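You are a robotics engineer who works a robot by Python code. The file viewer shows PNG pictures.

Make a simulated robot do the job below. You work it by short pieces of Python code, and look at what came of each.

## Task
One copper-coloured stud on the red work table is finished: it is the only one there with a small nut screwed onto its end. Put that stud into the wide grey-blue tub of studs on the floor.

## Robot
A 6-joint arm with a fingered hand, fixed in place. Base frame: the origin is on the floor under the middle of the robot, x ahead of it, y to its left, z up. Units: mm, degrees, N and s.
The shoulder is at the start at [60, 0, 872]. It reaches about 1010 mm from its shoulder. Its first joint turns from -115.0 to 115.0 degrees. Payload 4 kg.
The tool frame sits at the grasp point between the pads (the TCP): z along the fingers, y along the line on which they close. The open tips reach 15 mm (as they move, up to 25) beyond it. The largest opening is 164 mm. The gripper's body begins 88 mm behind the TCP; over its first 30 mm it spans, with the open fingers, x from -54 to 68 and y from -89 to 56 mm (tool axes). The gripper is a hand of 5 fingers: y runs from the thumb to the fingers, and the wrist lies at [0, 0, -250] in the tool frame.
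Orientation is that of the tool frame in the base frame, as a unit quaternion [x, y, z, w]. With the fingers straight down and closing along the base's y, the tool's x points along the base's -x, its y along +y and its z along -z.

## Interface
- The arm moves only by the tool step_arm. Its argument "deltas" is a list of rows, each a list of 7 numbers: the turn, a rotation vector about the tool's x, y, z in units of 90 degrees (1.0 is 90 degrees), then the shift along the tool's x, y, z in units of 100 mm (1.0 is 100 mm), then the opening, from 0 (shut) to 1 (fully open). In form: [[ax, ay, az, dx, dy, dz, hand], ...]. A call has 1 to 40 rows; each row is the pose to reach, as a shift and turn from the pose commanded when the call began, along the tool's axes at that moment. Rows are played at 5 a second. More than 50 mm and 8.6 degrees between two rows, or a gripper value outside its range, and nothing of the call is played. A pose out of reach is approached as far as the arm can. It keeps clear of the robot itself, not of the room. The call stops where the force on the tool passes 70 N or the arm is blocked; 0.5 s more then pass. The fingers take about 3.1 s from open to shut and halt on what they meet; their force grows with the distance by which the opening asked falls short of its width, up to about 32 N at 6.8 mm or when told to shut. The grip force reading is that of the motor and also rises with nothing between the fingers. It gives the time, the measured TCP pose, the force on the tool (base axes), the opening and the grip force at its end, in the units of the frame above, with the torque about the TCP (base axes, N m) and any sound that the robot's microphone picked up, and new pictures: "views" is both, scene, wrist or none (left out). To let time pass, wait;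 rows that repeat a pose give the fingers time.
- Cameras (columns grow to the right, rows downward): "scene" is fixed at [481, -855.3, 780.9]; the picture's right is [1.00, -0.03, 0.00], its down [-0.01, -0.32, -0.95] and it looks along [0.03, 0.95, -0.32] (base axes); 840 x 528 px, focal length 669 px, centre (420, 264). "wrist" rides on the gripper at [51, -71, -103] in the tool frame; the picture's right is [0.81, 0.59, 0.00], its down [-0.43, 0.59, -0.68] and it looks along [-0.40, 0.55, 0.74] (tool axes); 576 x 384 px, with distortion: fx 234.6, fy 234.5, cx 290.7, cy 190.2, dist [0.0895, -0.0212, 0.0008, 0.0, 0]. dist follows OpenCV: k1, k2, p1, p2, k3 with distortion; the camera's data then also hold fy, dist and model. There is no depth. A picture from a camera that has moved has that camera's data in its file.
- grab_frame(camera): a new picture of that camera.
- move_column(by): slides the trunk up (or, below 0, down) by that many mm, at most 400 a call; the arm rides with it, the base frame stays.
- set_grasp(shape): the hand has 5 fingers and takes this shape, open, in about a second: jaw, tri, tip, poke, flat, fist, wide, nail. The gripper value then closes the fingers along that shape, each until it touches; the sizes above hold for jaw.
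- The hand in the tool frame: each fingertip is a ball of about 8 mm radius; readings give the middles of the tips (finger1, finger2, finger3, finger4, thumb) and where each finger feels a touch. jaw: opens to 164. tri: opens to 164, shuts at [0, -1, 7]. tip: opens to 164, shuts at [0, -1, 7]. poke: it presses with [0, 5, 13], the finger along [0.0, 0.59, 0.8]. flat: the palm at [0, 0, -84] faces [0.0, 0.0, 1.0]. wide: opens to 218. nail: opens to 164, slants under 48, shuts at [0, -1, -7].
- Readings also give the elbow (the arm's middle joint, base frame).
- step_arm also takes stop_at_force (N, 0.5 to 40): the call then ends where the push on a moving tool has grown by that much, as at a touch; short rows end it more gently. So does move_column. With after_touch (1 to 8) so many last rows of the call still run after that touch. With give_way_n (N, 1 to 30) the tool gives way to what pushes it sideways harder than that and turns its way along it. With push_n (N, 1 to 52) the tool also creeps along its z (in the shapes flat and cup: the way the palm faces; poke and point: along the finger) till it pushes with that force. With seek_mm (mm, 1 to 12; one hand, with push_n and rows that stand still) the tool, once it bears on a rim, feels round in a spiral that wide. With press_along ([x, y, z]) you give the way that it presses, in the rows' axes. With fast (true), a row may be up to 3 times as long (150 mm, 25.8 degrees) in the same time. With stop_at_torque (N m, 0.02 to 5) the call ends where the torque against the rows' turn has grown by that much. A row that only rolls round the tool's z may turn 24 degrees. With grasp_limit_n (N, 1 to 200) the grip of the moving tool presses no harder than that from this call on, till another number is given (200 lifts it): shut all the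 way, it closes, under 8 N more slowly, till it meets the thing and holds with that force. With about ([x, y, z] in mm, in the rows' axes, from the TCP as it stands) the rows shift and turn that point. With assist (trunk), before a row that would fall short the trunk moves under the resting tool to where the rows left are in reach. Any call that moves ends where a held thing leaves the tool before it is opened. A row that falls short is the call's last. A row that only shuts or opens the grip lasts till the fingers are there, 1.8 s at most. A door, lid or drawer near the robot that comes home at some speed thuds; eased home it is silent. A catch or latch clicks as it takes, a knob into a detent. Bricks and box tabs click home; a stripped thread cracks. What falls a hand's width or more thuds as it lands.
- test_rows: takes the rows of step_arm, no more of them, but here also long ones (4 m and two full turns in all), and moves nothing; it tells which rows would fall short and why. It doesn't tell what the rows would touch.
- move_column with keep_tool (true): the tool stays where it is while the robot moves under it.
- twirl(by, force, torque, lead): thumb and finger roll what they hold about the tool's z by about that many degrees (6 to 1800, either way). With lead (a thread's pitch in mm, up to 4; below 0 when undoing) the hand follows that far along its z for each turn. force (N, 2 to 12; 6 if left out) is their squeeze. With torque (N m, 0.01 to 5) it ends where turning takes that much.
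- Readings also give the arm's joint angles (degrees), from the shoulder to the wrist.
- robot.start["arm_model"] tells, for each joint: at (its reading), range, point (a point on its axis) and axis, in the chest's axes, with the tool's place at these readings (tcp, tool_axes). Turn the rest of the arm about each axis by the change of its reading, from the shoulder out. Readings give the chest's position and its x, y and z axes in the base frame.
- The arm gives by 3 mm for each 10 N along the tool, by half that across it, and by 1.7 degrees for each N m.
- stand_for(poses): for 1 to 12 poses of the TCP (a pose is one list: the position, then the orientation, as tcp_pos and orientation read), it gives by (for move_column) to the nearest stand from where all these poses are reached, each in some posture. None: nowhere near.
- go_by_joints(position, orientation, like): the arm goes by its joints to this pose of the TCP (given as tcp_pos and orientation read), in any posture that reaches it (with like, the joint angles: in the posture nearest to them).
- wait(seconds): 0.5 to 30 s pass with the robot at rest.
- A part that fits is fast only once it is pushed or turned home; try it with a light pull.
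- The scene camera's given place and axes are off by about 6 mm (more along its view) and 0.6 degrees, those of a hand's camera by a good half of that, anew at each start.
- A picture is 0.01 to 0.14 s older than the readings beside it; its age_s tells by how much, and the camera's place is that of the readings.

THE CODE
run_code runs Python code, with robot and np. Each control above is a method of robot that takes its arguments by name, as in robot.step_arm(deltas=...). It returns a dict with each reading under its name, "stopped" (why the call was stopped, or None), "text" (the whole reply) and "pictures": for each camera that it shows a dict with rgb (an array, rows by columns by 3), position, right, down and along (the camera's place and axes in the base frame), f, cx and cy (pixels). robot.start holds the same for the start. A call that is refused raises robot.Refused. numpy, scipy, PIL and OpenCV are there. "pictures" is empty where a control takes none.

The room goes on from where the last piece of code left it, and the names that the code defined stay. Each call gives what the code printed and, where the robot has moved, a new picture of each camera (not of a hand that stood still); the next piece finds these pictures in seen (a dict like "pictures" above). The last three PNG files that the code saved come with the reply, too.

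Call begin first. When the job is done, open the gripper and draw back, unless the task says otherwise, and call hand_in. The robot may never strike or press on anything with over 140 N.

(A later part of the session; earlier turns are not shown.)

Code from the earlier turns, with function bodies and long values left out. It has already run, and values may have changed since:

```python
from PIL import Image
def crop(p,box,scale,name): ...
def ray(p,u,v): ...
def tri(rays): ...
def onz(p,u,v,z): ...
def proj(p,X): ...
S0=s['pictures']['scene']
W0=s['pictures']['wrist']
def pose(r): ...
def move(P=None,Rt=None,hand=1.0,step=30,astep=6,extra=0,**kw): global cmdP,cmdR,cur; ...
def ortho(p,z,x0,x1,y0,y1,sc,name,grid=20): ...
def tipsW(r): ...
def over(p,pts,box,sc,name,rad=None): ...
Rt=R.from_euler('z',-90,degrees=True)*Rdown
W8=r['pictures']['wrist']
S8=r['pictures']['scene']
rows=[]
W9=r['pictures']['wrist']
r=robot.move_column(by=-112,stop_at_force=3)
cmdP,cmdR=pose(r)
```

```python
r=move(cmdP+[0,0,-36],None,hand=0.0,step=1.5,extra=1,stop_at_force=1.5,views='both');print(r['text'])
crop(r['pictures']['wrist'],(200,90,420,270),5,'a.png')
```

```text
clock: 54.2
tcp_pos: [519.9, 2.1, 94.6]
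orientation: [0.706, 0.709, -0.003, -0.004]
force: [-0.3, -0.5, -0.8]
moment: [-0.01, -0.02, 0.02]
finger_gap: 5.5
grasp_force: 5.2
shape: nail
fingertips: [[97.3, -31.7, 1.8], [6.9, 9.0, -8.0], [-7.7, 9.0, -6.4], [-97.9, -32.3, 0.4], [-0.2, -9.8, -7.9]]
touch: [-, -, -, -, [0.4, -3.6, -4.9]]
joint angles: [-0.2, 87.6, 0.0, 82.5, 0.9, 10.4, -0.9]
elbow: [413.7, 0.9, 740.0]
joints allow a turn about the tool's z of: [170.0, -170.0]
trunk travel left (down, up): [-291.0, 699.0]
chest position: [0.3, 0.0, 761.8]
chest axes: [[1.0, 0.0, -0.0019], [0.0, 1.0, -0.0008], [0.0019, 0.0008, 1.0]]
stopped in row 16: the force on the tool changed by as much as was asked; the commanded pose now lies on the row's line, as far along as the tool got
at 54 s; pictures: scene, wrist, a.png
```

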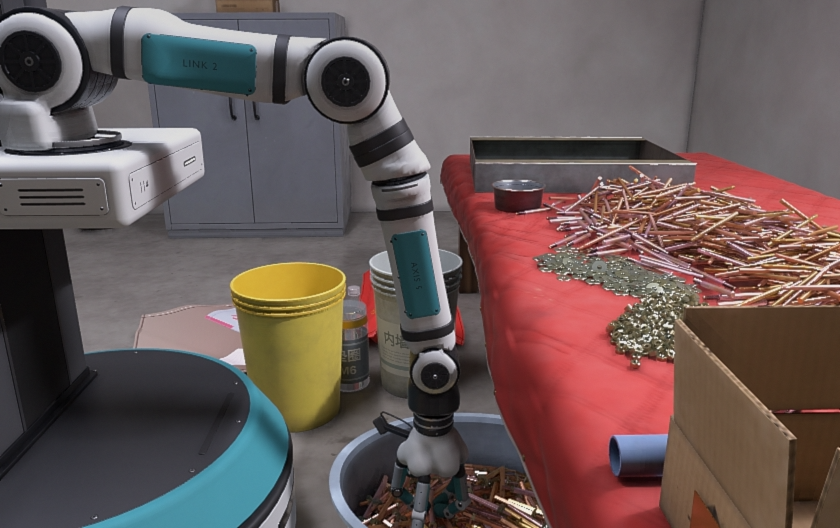

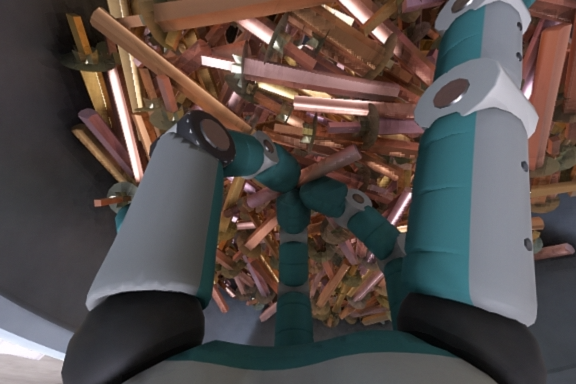

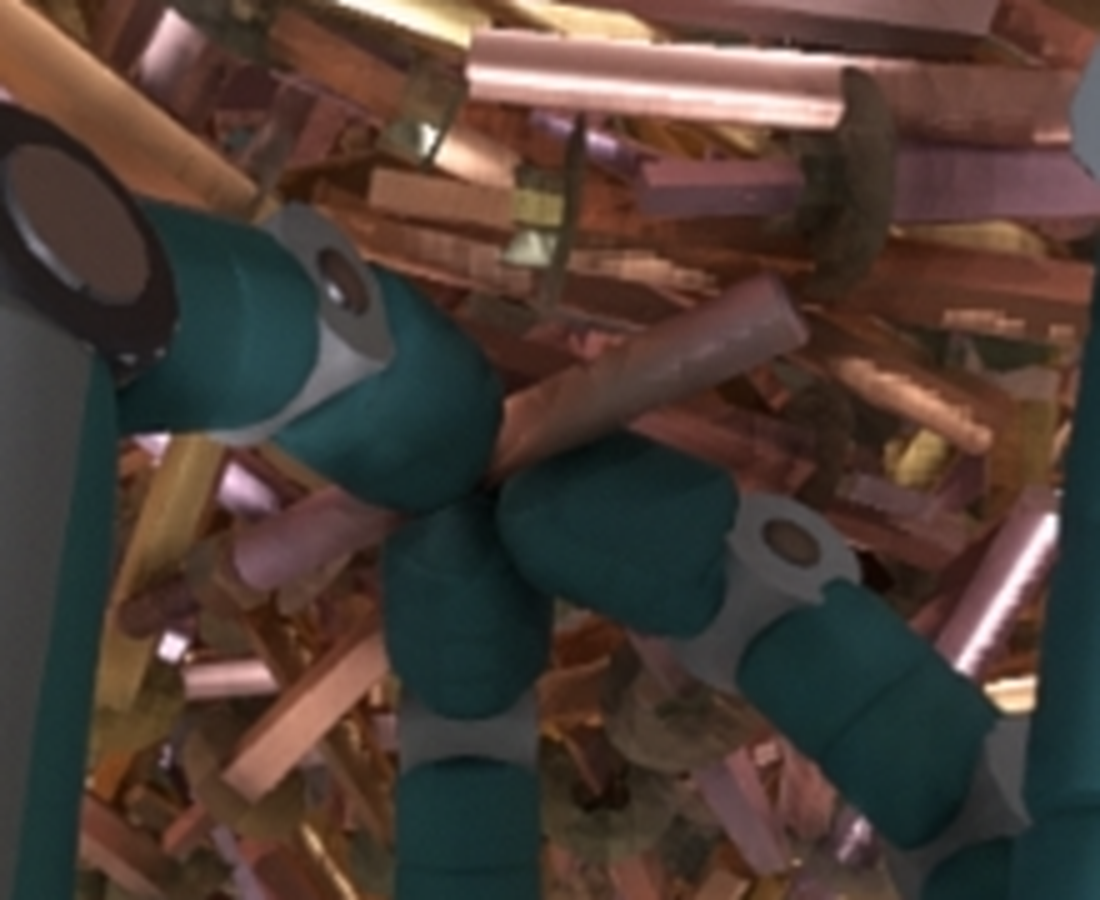

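```python
r=move(cmdP+[0,0,-14],None,hand=0.0,step=1.0,extra=1,stop_at_force=2.5,views='both');print(r['text'])
crop(r['pictures']['wrist'],(200,90,420,270),5,'a.png')
```

```text
clock: 56.0
tcp_pos: [519.1, 2.8, 94.4]
orientation: [0.706, 0.709, -0.003, -0.004]
force: [0.3, -0.5, 0.3]
moment: [-0.01, 0.02, -0.01]
finger_gap: 5.8
grasp_force: 4.5
shape: nail
fingertips: [[97.3, -31.7, 1.8], [6.9, 9.0, -8.0], [-7.7, 9.0, -6.4], [-97.9, -32.3, 0.4], [-0.5, -9.3, -8.3]]
touch: [-, -, [-3.7, 5.4, -4.6], -, [-0.2, -4.3, -5.1]]
joint angles: [-0.3, 87.8, 0.0, 82.3, 1.0, 10.3, -0.9]
elbow: [414.5, 0.5, 739.5]
joints allow a turn about the tool's z of: [170.0, -170.0]
trunk travel left (down, up): [-291.0, 699.0]
chest position: [0.2, 0.0, 761.8]
chest axes: [[1.0, 0.0, -0.0019], [0.0, 1.0, -0.0008], [0.0019, 0.0008, 1.0]]
stopped in row 5: the force on the tool changed by as much as was asked; the commanded pose now lies on the row's line, as far along as the tool got
at 56 s; pictures: scene, wrist, a.png
```

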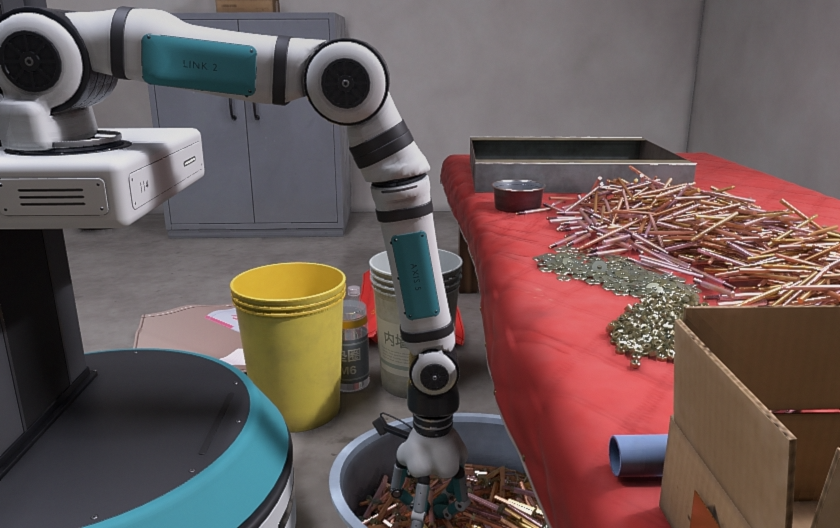

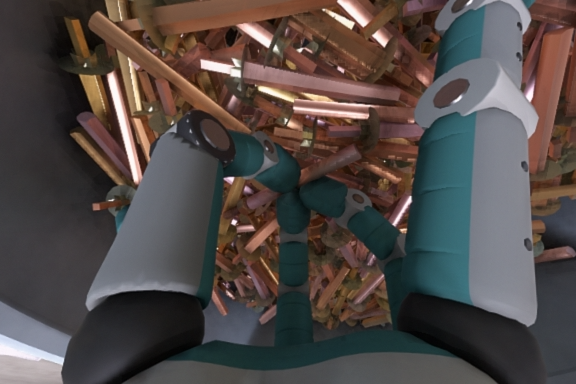

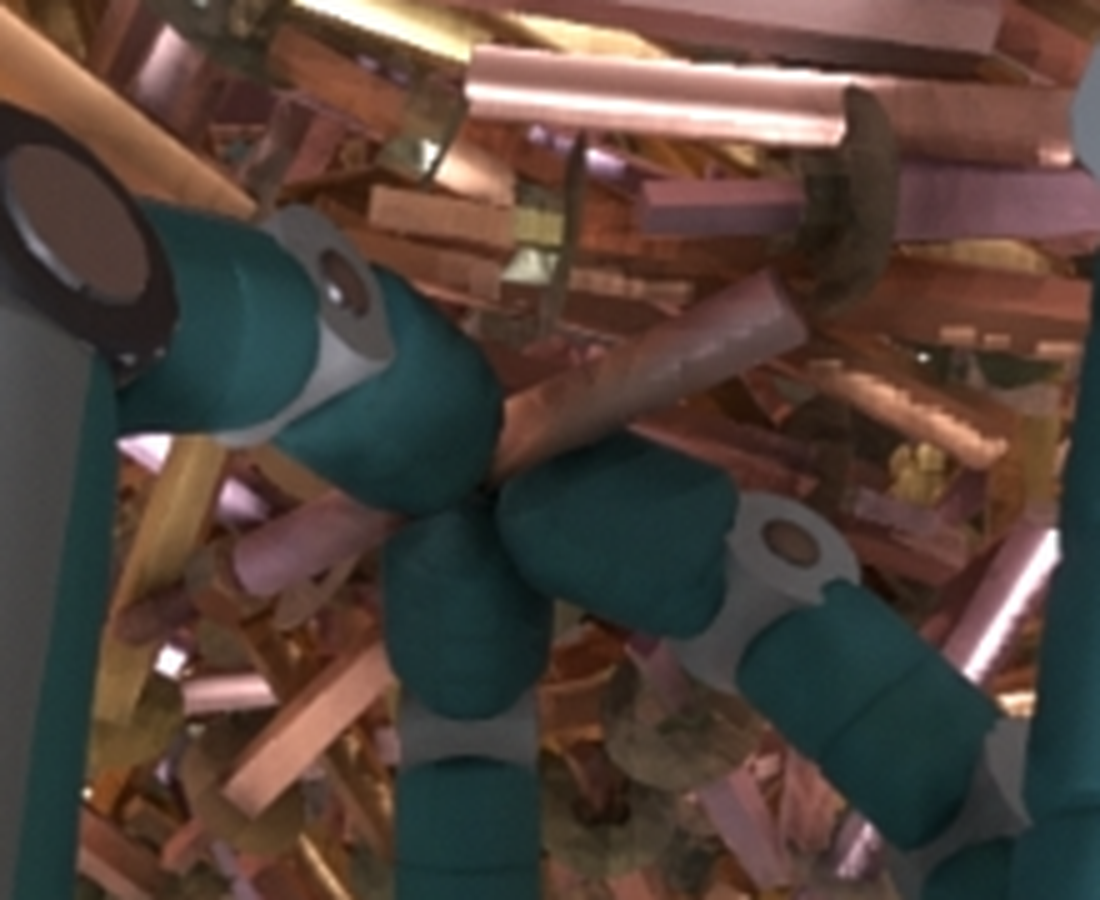

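```python
r=robot.step_arm(deltas=[[0,0,0,0,0,0,h] for h in (0.06,0.09,0.12,0.16,0.2,0.2,0.2,0.2)],views='both');print(r['text'])
cur=r
WA=r['pictures']['wrist']
crop(WA,(200,90,420,270),5,'a.png')
```

```text
clock: 63.7
tcp_pos: [519.6, 2.9, 94.4]
orientation: [0.706, 0.709, -0.003, -0.004]
force: [-0.4, 0.2, 2.1]
mean force: [-0.04, 0.0, 0.59]
moment: [-0.06, -0.07, 0.0]
finger_gap: 33.4
grasp_force: 0.0
shape: nail
fingertips: [[113.4, -36.6, -11.0], [13.6, 19.1, -7.9], [-13.9, 21.1, -8.6], [-111.3, -36.3, -9.0], [0.0, -25.1, -8.0]]
joint angles: [-0.3, 87.9, 0.0, 82.3, 0.8, 10.2, -0.7]
elbow: [414.5, 0.5, 739.5]
joints allow a turn about the tool's z of: [170.0, -170.0]
trunk travel left (down, up): [-291.0, 699.0]
chest position: [0.2, 0.0, 761.9]
chest axes: [[1.0, 0.0, -0.0018], [0.0, 1.0, -0.0008], [0.0018, 0.0008, 1.0]]
at 64 s; pictures: scene, wrist, a.png
```

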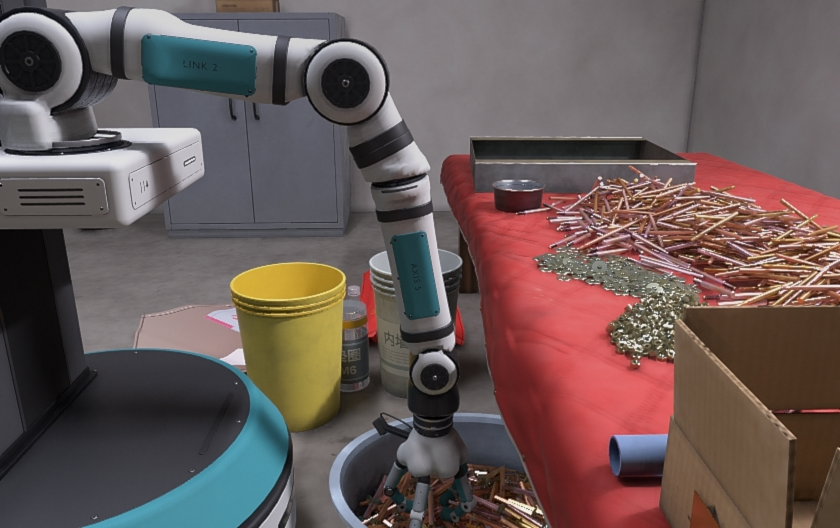

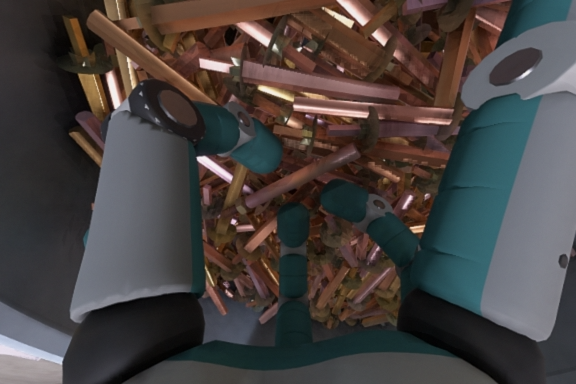

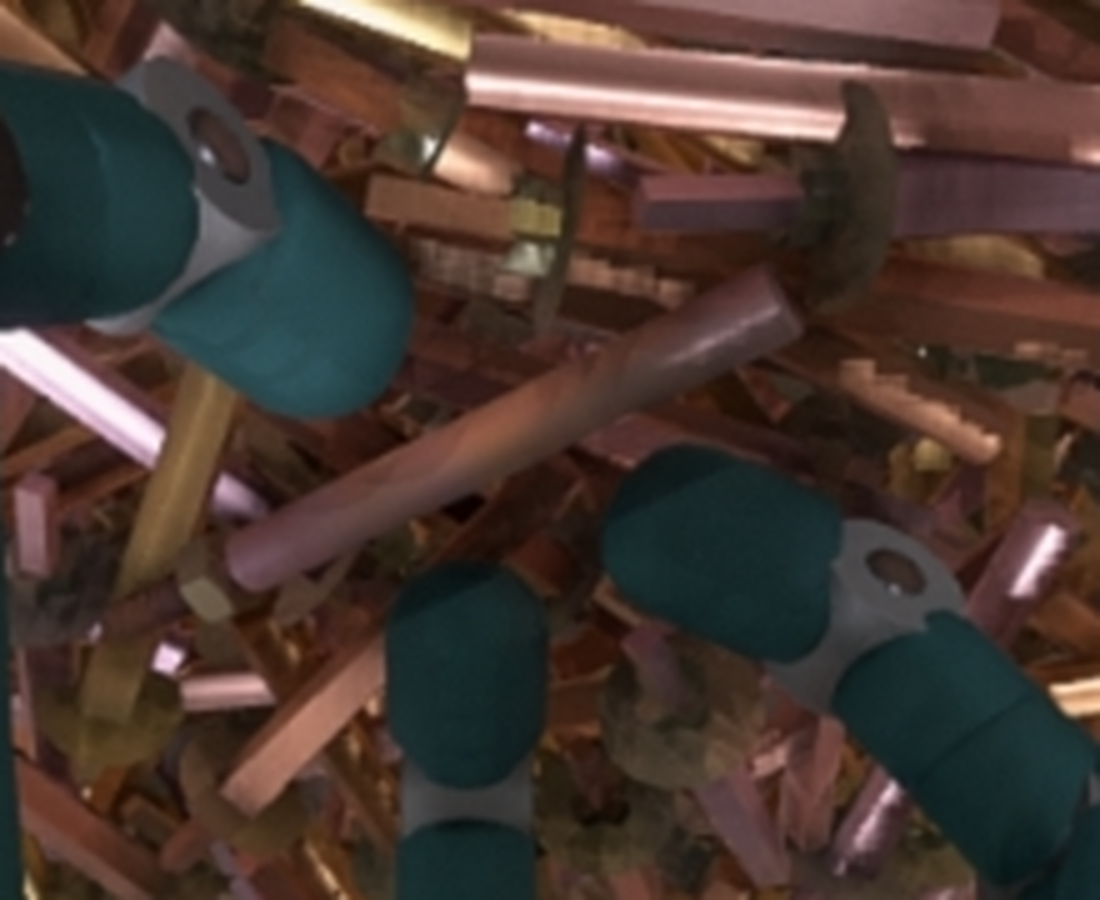

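```python
r=move(cmdP+[0,0,24],None,hand=0.2,step=6,extra=1)
r=robot.move_column(by=112);cur=r;cmdP,cmdR=pose(r);print(r['text'])
WB=robot.grab_frame(camera='wrist')['pictures']['wrist']
ortho(WB,97,440,620,-90,90,5,'a.png',grid=30)
ortho(W9,97,440,620,-90,90,5,'b.png',grid=30)
```

```text
clock: 71.0
tcp_pos: [520.3, 1.8, 230.4]
orientation: [0.706, 0.709, -0.003, -0.004]
force: [0.0, 0.4, -0.6]
moment: [0.02, -0.02, -0.05]
finger_gap: 33.5
grasp_force: 0.0
shape: nail
fingertips: [[113.4, -36.6, -11.0], [13.6, 19.1, -7.9], [-14.5, 20.4, -7.0], [-111.4, -35.7, -10.3], [0.0, -25.1, -8.0]]
joint angles: [-0.2, 83.7, 0.0, 86.6, 0.9, 10.1, -0.9]
elbow: [415.8, 2.5, 873.7]
trunk travel left (down, up): [-403.0, 587.0]
chest position: [0.7, 1.0, 872.5]
chest axes: [[1.0, 0.0, -0.0019], [0.0, 1.0, -0.0008], [0.0019, 0.0008, 1.0]]
at 71 s; pictures: scene, wrist, a.png, b.png
```

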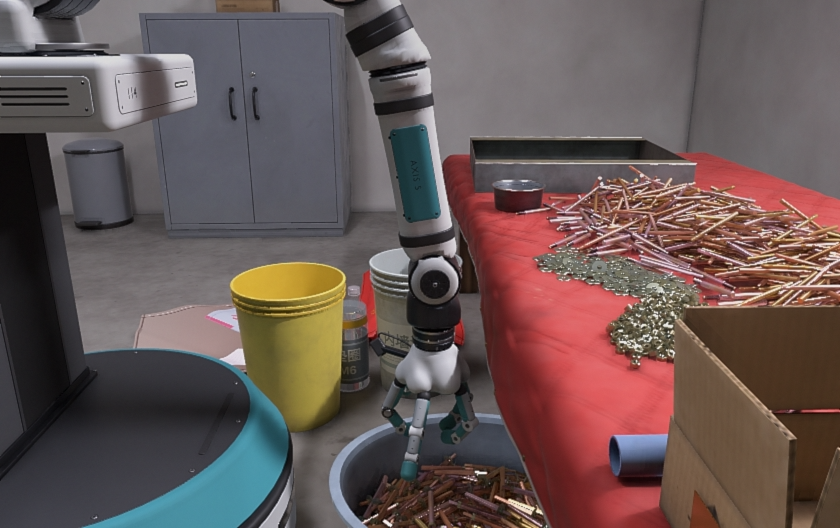

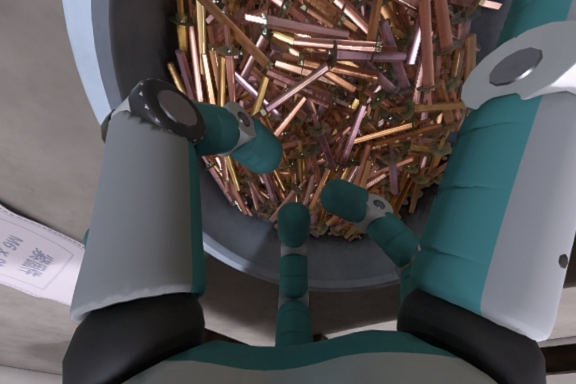

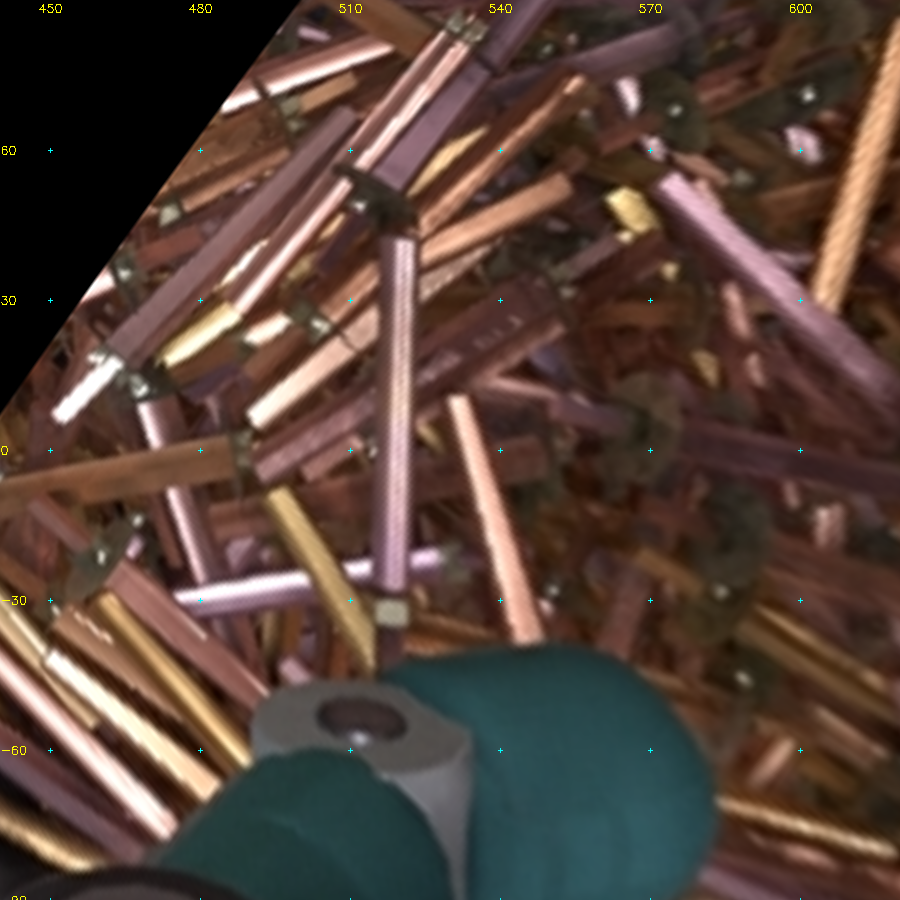

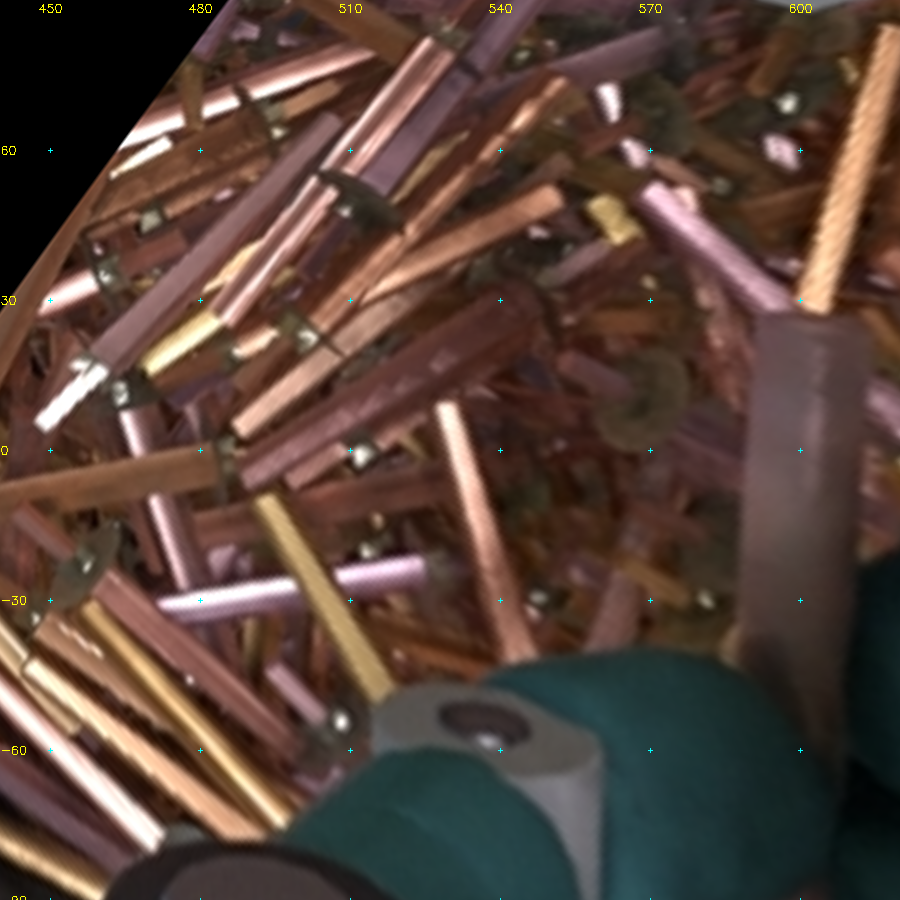

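```python
r=move([495,0,400],Rt,hand=0.2,step=20)
r=move([490,0,660],Rt,hand=0.2,step=25)
r=move(None,None,hand=1.0,extra=10,views='both');print(r['text'])
SE=r['pictures']['scene']
a=np.asarray(S0['rgb']).astype(float);b=np.asarray(SE['rgb']).astype(float)
Image.fromarray(np.clip(np.abs(a-b)*3,0,255).astype(np.uint8)).save('a.png')
crop(SE,(330,400,560,528),5,'b.png')
```

```text
clock: 81.2
tcp_pos: [489.7, -0.7, 659.1]
orientation: [0.707, 0.707, 0.001, 0.002]
force: [0.0, 0.7, 0.2]
mean force: [-0.11, 0.07, -0.14]
moment: [-0.01, -0.02, 0.01]
finger_gap: 164.1
grasp_force: 0.0
shape: nail
fingertips: [[113.4, -36.6, -11.0], [53.2, 73.1, 7.5], [-53.0, 72.9, 7.1], [-111.4, -35.7, -10.3], [-0.1, -90.7, 6.1]]
joint angles: [0.1, 17.3, 0.0, 123.4, 0.1, 39.0, 0.0]
elbow: [203.9, 2.0, 1196.1]
joints allow a turn about the tool's z of: [170.0, -170.0]
trunk travel left (down, up): [-403.0, 587.0]
chest position: [0.3, -0.0, 872.2]
chest axes: [[1.0, 0.0, -0.0012], [0.0, 1.0, -0.0008], [0.0012, 0.0008, 1.0]]
at 81 s; pictures: scene, wrist, a.png, b.png
```

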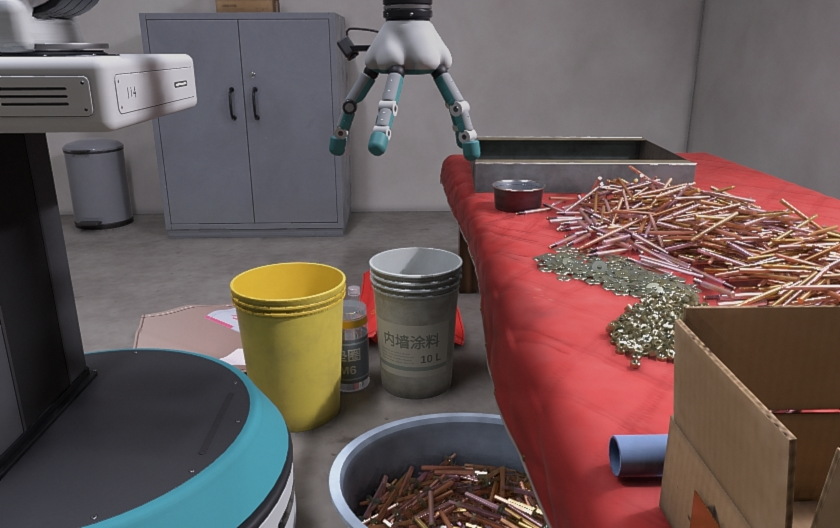

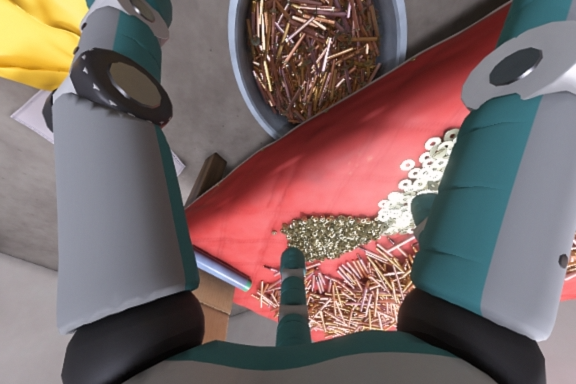

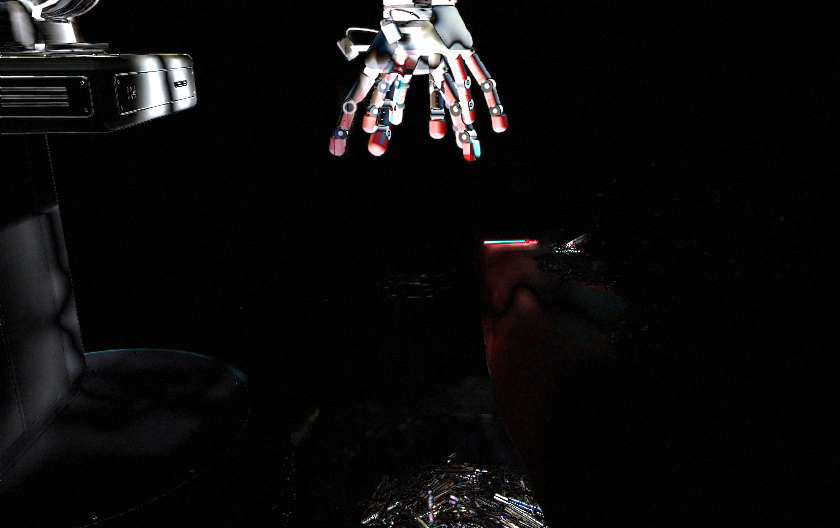

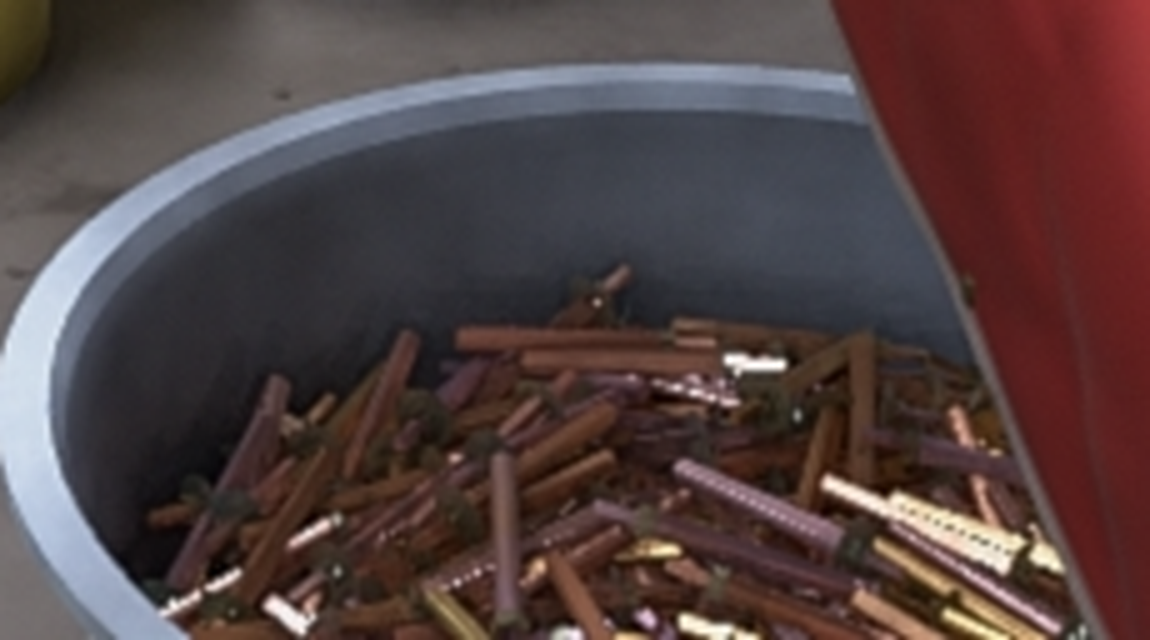

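Request:
hand_in()

```text
Handed in.
```

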